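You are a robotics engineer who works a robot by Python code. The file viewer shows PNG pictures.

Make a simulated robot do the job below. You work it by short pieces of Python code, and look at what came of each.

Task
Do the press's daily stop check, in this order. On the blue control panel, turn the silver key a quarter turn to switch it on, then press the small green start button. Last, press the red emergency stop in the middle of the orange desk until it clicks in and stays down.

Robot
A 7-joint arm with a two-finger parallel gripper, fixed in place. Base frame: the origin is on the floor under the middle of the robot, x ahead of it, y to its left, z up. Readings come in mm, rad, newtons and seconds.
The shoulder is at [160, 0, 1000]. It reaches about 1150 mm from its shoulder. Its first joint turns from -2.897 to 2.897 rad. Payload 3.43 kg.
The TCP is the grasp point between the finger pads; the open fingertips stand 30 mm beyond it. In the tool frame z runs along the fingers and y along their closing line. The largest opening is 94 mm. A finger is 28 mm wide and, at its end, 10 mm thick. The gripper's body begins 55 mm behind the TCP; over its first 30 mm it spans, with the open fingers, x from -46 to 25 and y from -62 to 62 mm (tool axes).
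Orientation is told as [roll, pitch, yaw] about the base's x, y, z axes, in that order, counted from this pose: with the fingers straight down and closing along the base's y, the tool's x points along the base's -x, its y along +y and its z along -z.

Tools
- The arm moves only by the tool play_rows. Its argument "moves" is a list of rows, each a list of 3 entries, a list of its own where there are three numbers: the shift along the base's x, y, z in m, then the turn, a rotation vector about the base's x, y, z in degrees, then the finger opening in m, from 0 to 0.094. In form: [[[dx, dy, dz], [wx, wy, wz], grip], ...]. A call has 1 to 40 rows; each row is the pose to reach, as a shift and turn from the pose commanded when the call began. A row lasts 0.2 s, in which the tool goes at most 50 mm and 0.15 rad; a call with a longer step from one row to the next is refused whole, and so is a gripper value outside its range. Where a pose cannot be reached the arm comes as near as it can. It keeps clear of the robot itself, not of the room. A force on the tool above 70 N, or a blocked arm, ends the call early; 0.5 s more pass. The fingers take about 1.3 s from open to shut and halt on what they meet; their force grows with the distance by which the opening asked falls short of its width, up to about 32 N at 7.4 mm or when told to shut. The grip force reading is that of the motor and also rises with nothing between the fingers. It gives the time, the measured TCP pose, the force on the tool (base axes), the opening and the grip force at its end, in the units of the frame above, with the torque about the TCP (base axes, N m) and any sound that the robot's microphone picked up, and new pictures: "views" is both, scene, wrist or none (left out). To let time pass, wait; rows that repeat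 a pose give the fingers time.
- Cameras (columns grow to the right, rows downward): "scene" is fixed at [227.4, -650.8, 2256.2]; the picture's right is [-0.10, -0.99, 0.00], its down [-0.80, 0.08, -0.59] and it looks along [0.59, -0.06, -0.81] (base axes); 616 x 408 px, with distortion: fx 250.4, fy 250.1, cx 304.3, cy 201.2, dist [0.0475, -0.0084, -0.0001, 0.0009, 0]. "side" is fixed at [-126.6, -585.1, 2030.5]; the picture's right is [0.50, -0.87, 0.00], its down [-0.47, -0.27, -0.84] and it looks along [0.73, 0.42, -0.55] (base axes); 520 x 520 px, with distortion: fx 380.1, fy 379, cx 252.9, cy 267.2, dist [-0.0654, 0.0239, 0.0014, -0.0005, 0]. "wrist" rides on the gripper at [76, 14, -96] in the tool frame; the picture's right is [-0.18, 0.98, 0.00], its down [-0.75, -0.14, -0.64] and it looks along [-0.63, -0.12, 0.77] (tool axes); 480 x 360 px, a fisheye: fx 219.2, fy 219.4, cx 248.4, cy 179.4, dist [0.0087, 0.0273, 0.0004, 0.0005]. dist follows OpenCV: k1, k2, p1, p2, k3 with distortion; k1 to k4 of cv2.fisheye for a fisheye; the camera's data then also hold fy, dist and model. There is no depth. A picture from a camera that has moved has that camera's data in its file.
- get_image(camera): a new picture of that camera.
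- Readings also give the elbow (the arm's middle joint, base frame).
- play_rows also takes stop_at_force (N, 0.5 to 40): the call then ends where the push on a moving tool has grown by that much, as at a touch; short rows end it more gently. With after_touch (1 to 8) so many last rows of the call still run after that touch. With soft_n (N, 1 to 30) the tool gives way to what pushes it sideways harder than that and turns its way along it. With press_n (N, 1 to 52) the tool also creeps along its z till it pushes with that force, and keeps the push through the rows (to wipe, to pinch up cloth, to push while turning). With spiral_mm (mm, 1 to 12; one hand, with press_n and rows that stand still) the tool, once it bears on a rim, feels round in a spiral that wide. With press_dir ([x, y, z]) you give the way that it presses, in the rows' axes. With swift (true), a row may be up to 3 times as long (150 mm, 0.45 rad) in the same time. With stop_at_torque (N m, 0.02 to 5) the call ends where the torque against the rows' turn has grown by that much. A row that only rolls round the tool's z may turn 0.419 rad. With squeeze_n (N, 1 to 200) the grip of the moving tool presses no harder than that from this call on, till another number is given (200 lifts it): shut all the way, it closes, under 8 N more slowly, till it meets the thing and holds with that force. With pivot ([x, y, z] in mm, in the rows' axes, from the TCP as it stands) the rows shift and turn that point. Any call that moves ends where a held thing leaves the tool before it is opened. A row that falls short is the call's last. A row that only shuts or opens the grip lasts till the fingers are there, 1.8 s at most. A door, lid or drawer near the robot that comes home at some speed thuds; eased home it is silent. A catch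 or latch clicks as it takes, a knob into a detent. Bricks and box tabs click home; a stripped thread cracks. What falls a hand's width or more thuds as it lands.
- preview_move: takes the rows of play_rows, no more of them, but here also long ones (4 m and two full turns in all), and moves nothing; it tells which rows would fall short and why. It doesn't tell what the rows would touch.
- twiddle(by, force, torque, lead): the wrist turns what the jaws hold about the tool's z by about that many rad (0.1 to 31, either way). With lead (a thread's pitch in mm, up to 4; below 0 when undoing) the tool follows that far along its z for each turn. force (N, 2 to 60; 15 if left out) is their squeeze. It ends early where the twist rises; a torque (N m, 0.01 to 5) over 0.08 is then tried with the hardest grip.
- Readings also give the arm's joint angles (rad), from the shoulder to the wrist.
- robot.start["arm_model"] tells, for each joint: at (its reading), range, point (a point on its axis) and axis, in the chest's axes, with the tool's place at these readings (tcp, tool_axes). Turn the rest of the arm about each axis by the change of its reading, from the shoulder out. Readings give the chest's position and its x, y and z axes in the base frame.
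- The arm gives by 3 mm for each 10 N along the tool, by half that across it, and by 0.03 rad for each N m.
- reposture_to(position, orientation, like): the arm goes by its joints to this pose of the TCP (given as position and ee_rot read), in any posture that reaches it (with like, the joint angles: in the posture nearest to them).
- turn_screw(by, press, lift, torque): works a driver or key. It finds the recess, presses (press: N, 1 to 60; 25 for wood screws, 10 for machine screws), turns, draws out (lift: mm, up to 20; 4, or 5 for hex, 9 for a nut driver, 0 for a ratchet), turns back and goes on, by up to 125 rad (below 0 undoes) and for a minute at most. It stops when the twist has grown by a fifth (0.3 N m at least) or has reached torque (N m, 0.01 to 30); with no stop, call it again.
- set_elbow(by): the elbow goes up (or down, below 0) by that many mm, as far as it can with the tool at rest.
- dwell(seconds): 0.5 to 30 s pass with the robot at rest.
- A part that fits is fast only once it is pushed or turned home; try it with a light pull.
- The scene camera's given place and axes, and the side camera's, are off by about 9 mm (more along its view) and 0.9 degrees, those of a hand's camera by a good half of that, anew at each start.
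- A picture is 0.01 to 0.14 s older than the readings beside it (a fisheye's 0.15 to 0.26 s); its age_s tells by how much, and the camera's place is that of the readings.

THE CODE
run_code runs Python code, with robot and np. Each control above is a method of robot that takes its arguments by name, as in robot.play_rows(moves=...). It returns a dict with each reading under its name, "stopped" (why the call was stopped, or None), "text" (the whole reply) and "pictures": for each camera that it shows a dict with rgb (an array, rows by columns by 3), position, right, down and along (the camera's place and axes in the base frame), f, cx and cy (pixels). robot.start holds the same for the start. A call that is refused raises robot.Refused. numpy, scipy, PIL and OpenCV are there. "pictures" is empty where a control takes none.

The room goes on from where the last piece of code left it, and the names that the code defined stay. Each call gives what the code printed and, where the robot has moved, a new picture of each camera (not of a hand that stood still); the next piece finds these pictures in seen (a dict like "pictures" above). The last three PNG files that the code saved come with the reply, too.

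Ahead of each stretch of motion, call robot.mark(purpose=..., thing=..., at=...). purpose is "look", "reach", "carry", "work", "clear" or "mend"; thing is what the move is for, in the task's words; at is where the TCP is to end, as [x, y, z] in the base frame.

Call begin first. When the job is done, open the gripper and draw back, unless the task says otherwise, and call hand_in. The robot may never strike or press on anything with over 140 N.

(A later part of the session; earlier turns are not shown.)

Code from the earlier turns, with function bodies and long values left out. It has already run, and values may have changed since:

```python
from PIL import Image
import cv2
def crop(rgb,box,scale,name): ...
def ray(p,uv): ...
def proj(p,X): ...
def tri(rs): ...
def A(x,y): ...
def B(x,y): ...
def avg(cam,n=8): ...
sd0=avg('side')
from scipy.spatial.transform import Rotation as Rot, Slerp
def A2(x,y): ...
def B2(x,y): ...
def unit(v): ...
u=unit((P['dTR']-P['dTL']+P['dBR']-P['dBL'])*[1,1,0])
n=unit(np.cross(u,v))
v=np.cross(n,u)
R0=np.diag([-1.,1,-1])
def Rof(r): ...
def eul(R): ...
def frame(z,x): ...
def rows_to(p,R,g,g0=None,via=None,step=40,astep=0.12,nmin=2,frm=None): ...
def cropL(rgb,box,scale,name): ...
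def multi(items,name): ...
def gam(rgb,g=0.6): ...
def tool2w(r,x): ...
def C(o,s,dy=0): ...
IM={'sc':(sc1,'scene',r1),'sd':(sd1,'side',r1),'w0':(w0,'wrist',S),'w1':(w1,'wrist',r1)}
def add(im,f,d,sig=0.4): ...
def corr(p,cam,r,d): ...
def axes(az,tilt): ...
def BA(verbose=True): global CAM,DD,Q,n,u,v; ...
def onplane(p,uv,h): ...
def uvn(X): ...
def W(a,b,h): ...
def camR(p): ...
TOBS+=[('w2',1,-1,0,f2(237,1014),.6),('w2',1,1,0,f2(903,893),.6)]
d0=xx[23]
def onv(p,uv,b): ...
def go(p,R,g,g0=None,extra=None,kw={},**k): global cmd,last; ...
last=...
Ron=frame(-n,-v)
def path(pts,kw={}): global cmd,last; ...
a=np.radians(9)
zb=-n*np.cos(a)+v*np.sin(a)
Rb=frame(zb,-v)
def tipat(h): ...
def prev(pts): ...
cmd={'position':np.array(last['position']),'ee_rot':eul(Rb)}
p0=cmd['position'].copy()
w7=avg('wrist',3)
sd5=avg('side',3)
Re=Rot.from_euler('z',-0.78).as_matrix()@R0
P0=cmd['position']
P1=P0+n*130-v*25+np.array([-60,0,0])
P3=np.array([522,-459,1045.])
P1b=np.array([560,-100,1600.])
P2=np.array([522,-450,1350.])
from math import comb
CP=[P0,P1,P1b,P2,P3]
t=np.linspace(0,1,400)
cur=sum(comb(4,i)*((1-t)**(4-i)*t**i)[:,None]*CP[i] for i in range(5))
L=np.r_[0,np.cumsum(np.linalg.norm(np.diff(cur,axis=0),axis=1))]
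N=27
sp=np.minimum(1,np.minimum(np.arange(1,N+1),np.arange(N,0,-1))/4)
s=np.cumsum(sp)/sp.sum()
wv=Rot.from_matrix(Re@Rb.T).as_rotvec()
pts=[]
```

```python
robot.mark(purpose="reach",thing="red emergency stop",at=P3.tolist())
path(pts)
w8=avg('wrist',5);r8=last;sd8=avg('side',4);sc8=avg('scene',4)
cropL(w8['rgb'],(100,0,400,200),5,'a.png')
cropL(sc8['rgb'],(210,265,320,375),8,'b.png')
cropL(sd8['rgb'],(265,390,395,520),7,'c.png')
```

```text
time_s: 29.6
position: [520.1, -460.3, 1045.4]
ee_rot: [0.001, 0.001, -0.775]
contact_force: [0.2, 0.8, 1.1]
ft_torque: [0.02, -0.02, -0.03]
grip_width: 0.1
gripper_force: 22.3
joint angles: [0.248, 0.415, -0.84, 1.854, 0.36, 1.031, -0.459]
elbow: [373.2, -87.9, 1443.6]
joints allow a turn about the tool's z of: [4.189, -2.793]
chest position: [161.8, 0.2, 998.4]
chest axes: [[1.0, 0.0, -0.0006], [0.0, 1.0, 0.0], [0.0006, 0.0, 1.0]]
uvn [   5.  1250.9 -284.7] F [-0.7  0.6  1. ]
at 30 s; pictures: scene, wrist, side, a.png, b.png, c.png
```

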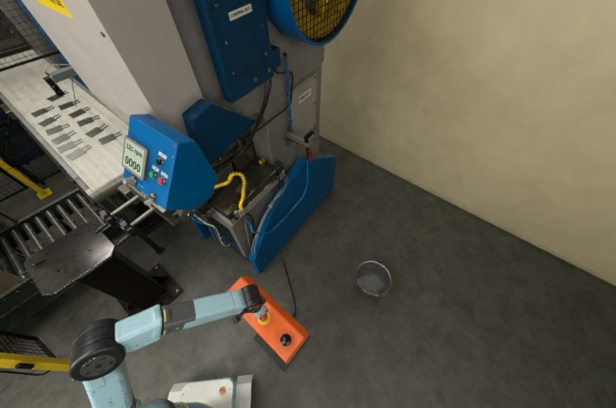

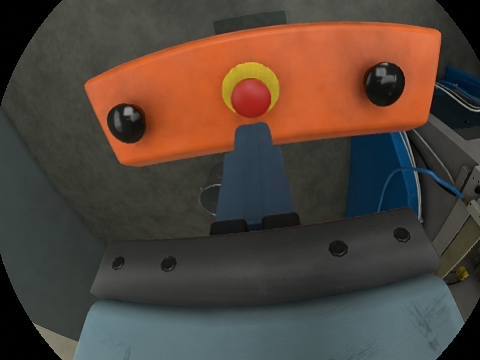

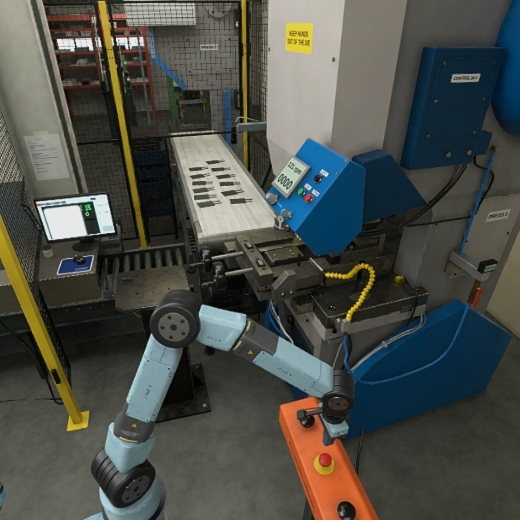

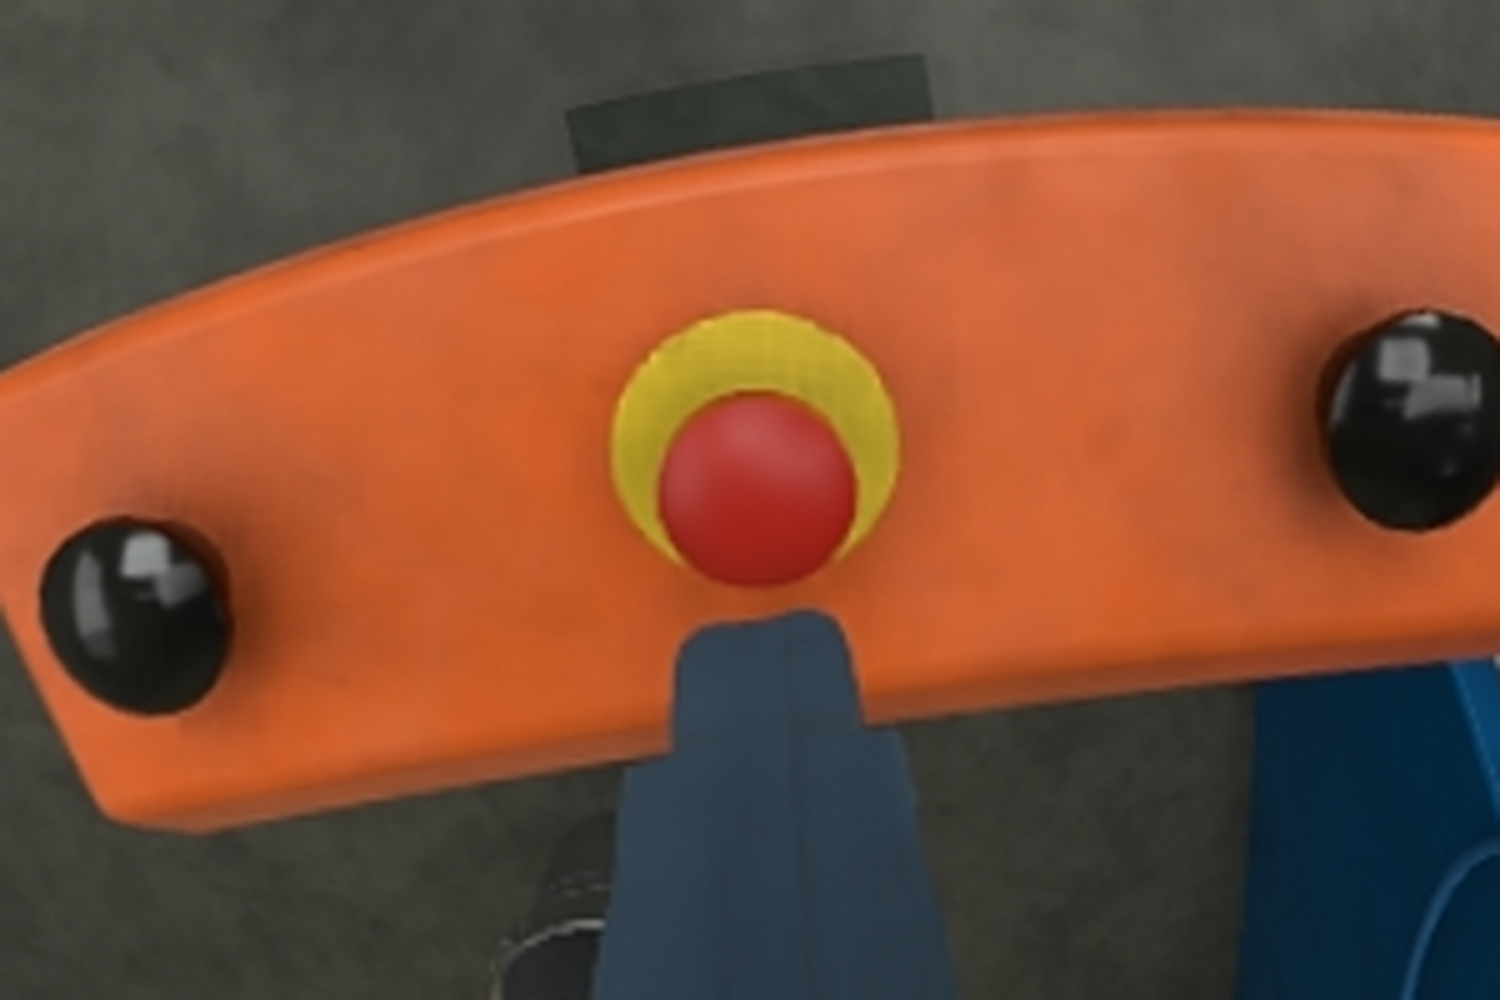

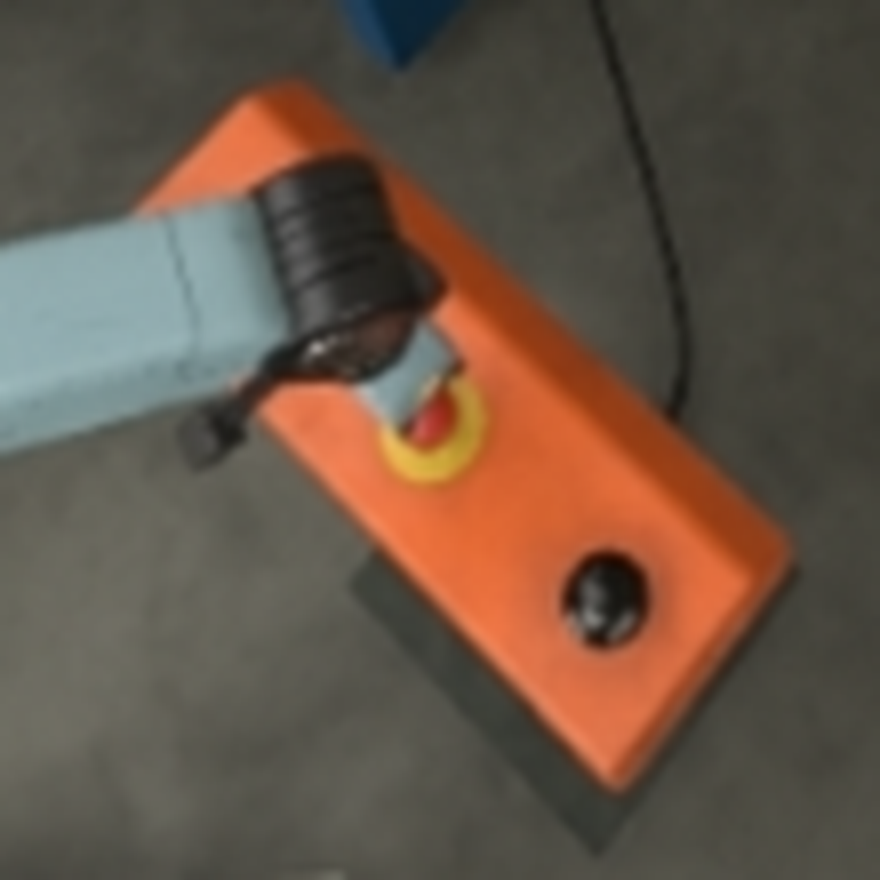

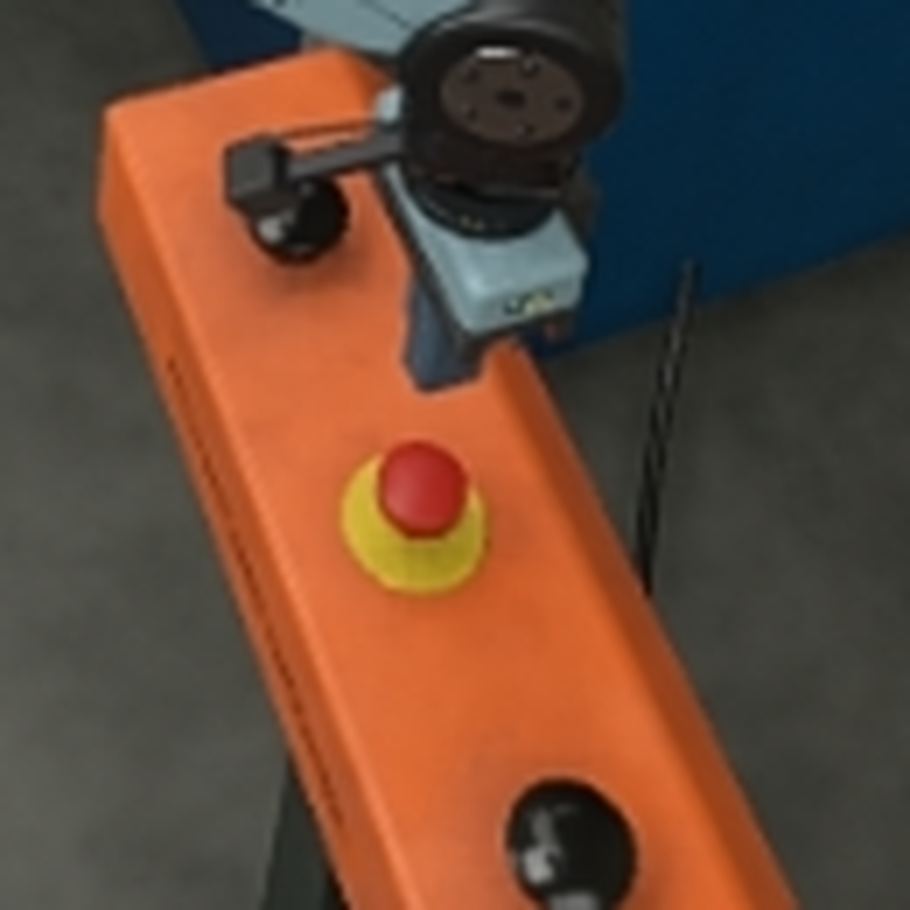

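```python
IM['w8']=(w8,'wrist',r8);IM['sd8']=(sd8,'side',r8)
add('w8',C((100,0),5),{'estop':(758,489),'yel':(756,449),'k2':(136,617,1),'k1':(1420,421,1.5)},0.5)
TOBS+=[('sd8',1,-1,5,B2(425,393),1),('sd8',-1,-1,5,B2(480,380),1)]
ukeep=(u,v,n,d0)
import io,contextlib
with contextlib.redirect_stdout(io.StringIO()) as bf: xx=BA()
print('\n'.join(l for l in bf.getvalue().split('\n') if l.split(' ')[0] in('cost','estop','yel','k1','k2','c1','c2') or l.startswith('[(')))
u,v,n,d0=ukeep
print('dia',np.linalg.norm(Q['estop']-CAM['w8']['position'])*199/5/219/1.024,np.linalg.norm(Q['yel']-CAM['w8']['position'])*290/5/219/1.03)
cropL(sd8['rgb'],(255,140,355,240),10,'b.png')
```

```text
cost 46.19678480135756 271 114
[(('sd', 'dTR'), np.float64(2.0)), (('w0', 'tip', 1, 1), np.float64(-2.2)), (('w2', 'tip', 1, 1), np.float64(2.2))]
c1 [ 650.  -240.7  893. ] uvn [-246.2 1102.4 -343.1] [10.3  6.4 18.3]
c2 [ 744.4 -328.4  892.3] uvn [-242.2 1181.7 -444.5] [12.3  5.6 19.3]
estop [ 518.7 -459.7  927.3] uvn [   5.2 1157.2 -357.1] [1.  1.1 4.2]
k1 [ 625.9 -353.5  915.8] uvn [-145.3 1155.  -372.9] [1.8 1.3 2.9]
k2 [ 413.1 -564.7  920.3] uvn [ 153.7 1145.3 -353.3] [1.1 1.6 2.7]
yel [ 518.1 -459.1  902. ] uvn [   5.1 1136.9 -372.2] [1.  1.1 4.5]
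dia 39.4923267387123 63.33403182532113
at 30 s; pictures: b.png
```

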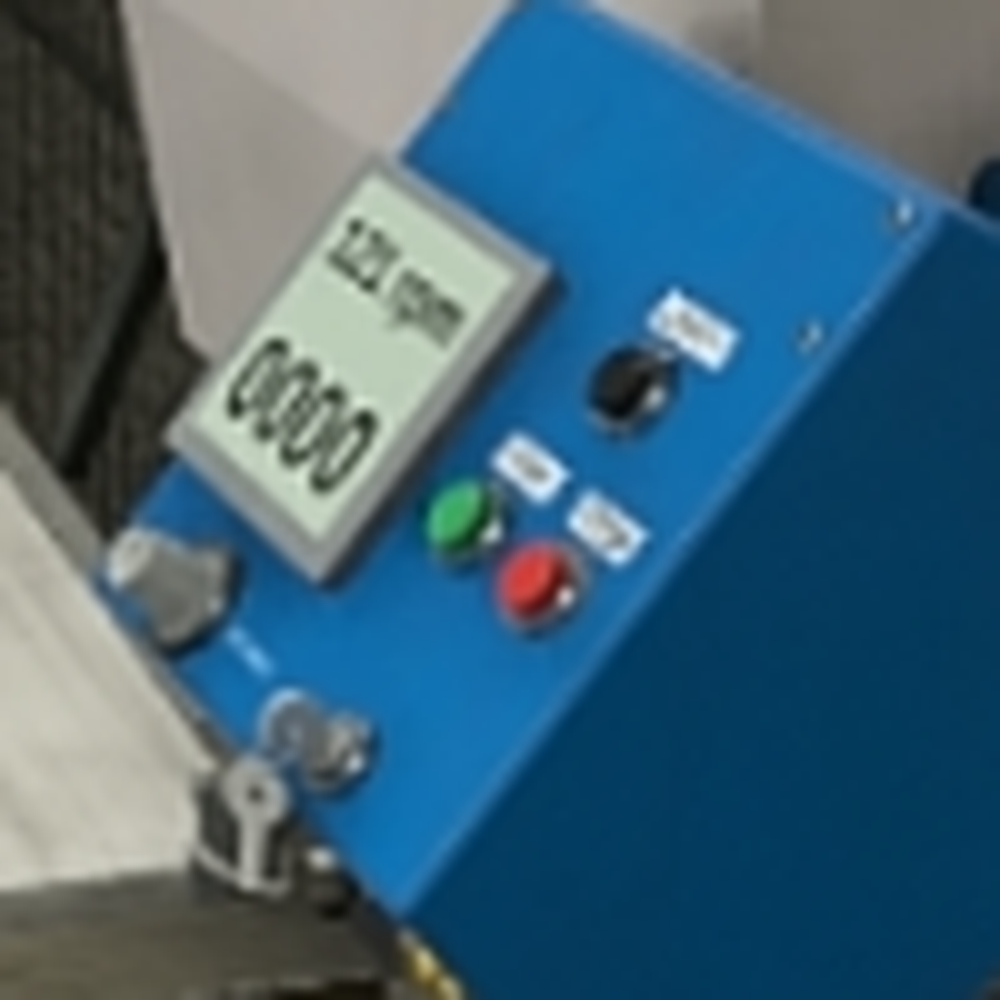

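```python
E=np.array([519.5,-459.2])
robot.mark(purpose="reach",thing="red emergency stop",at=[*E,980.])
go([*E,980.],Re,0,step=25)
robot.mark(purpose="work",thing="red emergency stop",at=[*E,955.])
path([(np.array([*E,z]),Re,0) for z in np.arange(976,934,-3.)],kw=dict(stop_at_force=35))
sd9=avg('side',3)
multi([(sd9['rgb'],(290,420,370,490),8),(sd9['rgb'],(265,150,345,230),8)],'a.png')
```

```text
time_s: 31.4
position: [517.6, -459.7, 981.1]
ee_rot: [0.001, 0.001, -0.775]
contact_force: [0.7, -0.3, -0.5]
ft_torque: [-0.01, 0.02, 0.03]
grip_width: 0.1
gripper_force: 22.5
joint angles: [0.279, 0.494, -0.812, 1.916, 0.449, 0.92, -0.538]
elbow: [403.1, -99.0, 1425.0]
joints allow a turn about the tool's z of: [4.189, -3.84]
chest position: [161.8, 0.2, 998.4]
chest axes: [[1.0, 0.0, -0.0006], [0.0, 1.0, 0.0], [0.0006, 0.0, 1.0]]
uvn [   6.2 1199.  -322.7] F [-0.2  0.1 -0.9] T [-0.01  0.01  0.03]
time_s: 34.7
position: [518.4, -459.7, 955.8]
ee_rot: [0.005, 0.0, -0.776]
contact_force: [-0.1, 1.6, 3.2]
ft_torque: [0.06, 0.02, -0.01]
grip_width: 0.1
gripper_force: 22.7
joint angles: [0.309, 0.52, -0.777, 1.937, 0.478, 0.874, -0.562]
elbow: [412.2, -108.3, 1417.2]
joints allow a turn about the tool's z of: [4.189, -3.84]
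chest position: [161.7, 0.2, 998.4]
chest axes: [[1.0, 0.0, -0.0005], [0.0, 1.0, 0.0], [0.0005, 0.0, 1.0]]
heard: click
stopped in row 14: the force on the tool changed by as much as was asked; the commanded pose now lies on the row's line, as far along as the tool got
uvn [   5.7 1179.5 -338.9] F [-1.1  1.8  2.9]
at 35 s; pictures: scene, wrist, side, a.png
```

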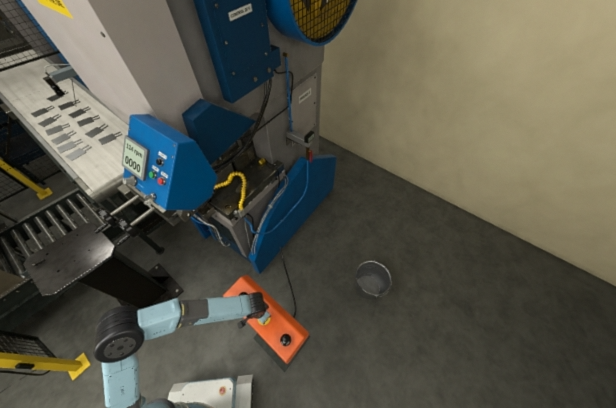

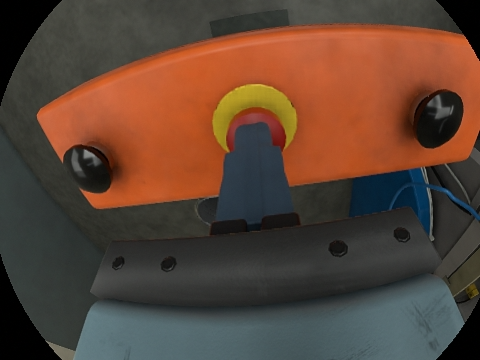

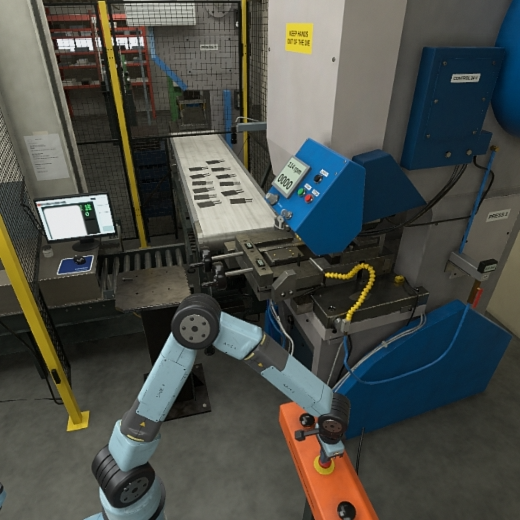

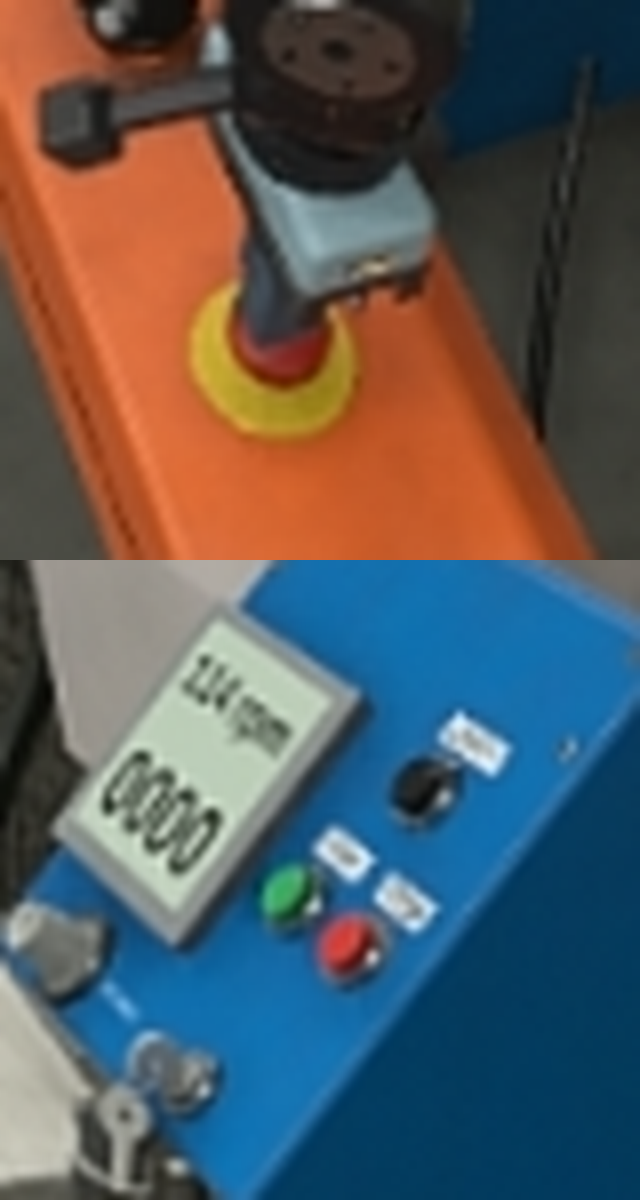

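```python
robot.mark(purpose="clear",thing="red emergency stop",at=[*E,1110.])
path([(np.array([*E,z]),Re,g) for z,g in((964,0),(982,0),(1010,.02),(1042,.045),(1072,.07),(1095,.094),(1106,.094),(1110,.094))])
w10=avg('wrist',4);sd10=avg('side',6)
def redc(rgb,box):
    a=rgb[box[1]:box[3],box[0]:box[2]].astype(float);a=cv2.resize(a,None,fx=8,fy=8,interpolation=cv2.INTER_CUBIC)
    m=(a[...,0]>110)&(a[...,1]-a[...,2]<18)&(a[...,0]>1.6*a[...,1])
    nl,lab,st,ce=cv2.connectedComponentsWithStats(m.astype(np.uint8));i=1+st[1:,4].argmax()
    return (ce[i]+.5)/8-.5+box[:2],st[i,4]/64
print('side before',redc(sd8['rgb'],(312,450,338,476)),'after',redc(sd10['rgb'],(312,450,338,476)),'per 10mm down',proj(CAM['sd'],Q['estop']-[0,0,10])-proj(CAM['sd'],Q['estop']))
o=Image.new('RGB',(1200,1200))
for i,(im,box) in enumerate([(sd8,(304,442,344,482)),(sd10,(304,442,344,482)),(sd0,(260,150,345,235)),(sd10,(260,150,345,235))]):
    o.paste(Image.fromarray(im['rgb']).crop(box).resize((600,600),Image.LANCZOS),(600*(i%2),600*(i//2)))
o.save('a.png')
```

```text
time_s: 36.7
position: [519.4, -459.1, 1110.9]
ee_rot: [-0.009, -0.001, -0.784]
contact_force: [-0.1, 1.2, 1.3]
ft_torque: [0.03, 0.01, -0.03]
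grip_width: 94.0
gripper_force: 0.1
joint angles: [0.195, 0.36, -0.897, 1.773, 0.297, 1.15, -0.4]
elbow: [350.7, -74.7, 1457.1]
joints allow a turn about the tool's z of: [4.189, -2.793]
chest position: [161.7, 0.2, 998.5]
chest axes: [[1.0, 0.0, -0.0005], [0.0, 1.0, 0.0], [0.0005, 0.0, 1.0]]
uvn [   4.6 1301.6 -243.1] F [-0.8  0.5  1.5]
side before (array([324.82734952, 459.00217793]), np.float64(88.78125)) after (array([324.53288991, 460.52747706]), np.float64(85.15625)) per 10mm down [[-0.35750777  1.76749425]]
at 37 s; pictures: scene, wrist, side, a.png
```

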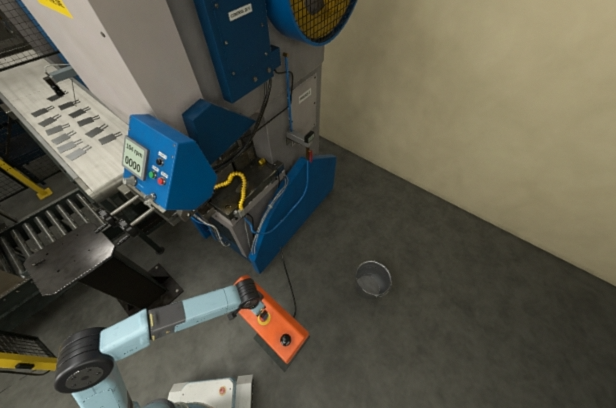

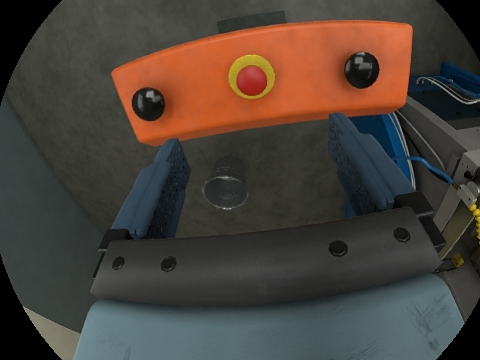

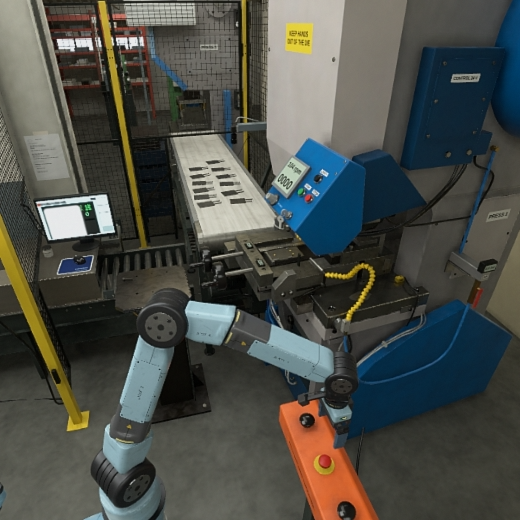

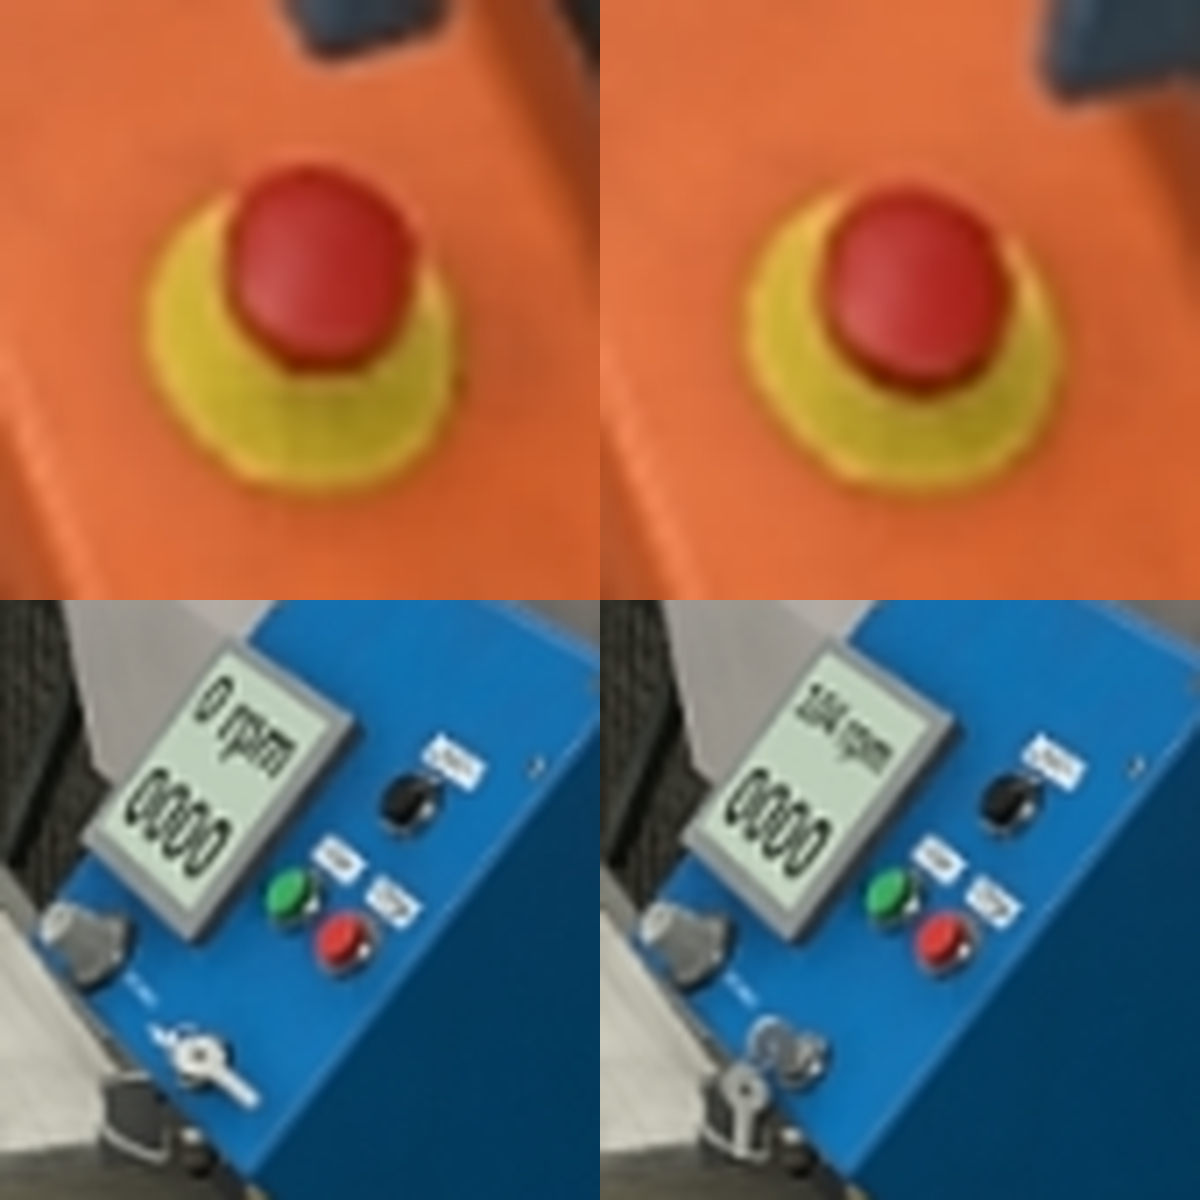

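Request:
hand_in()

```text
Handed in.
```

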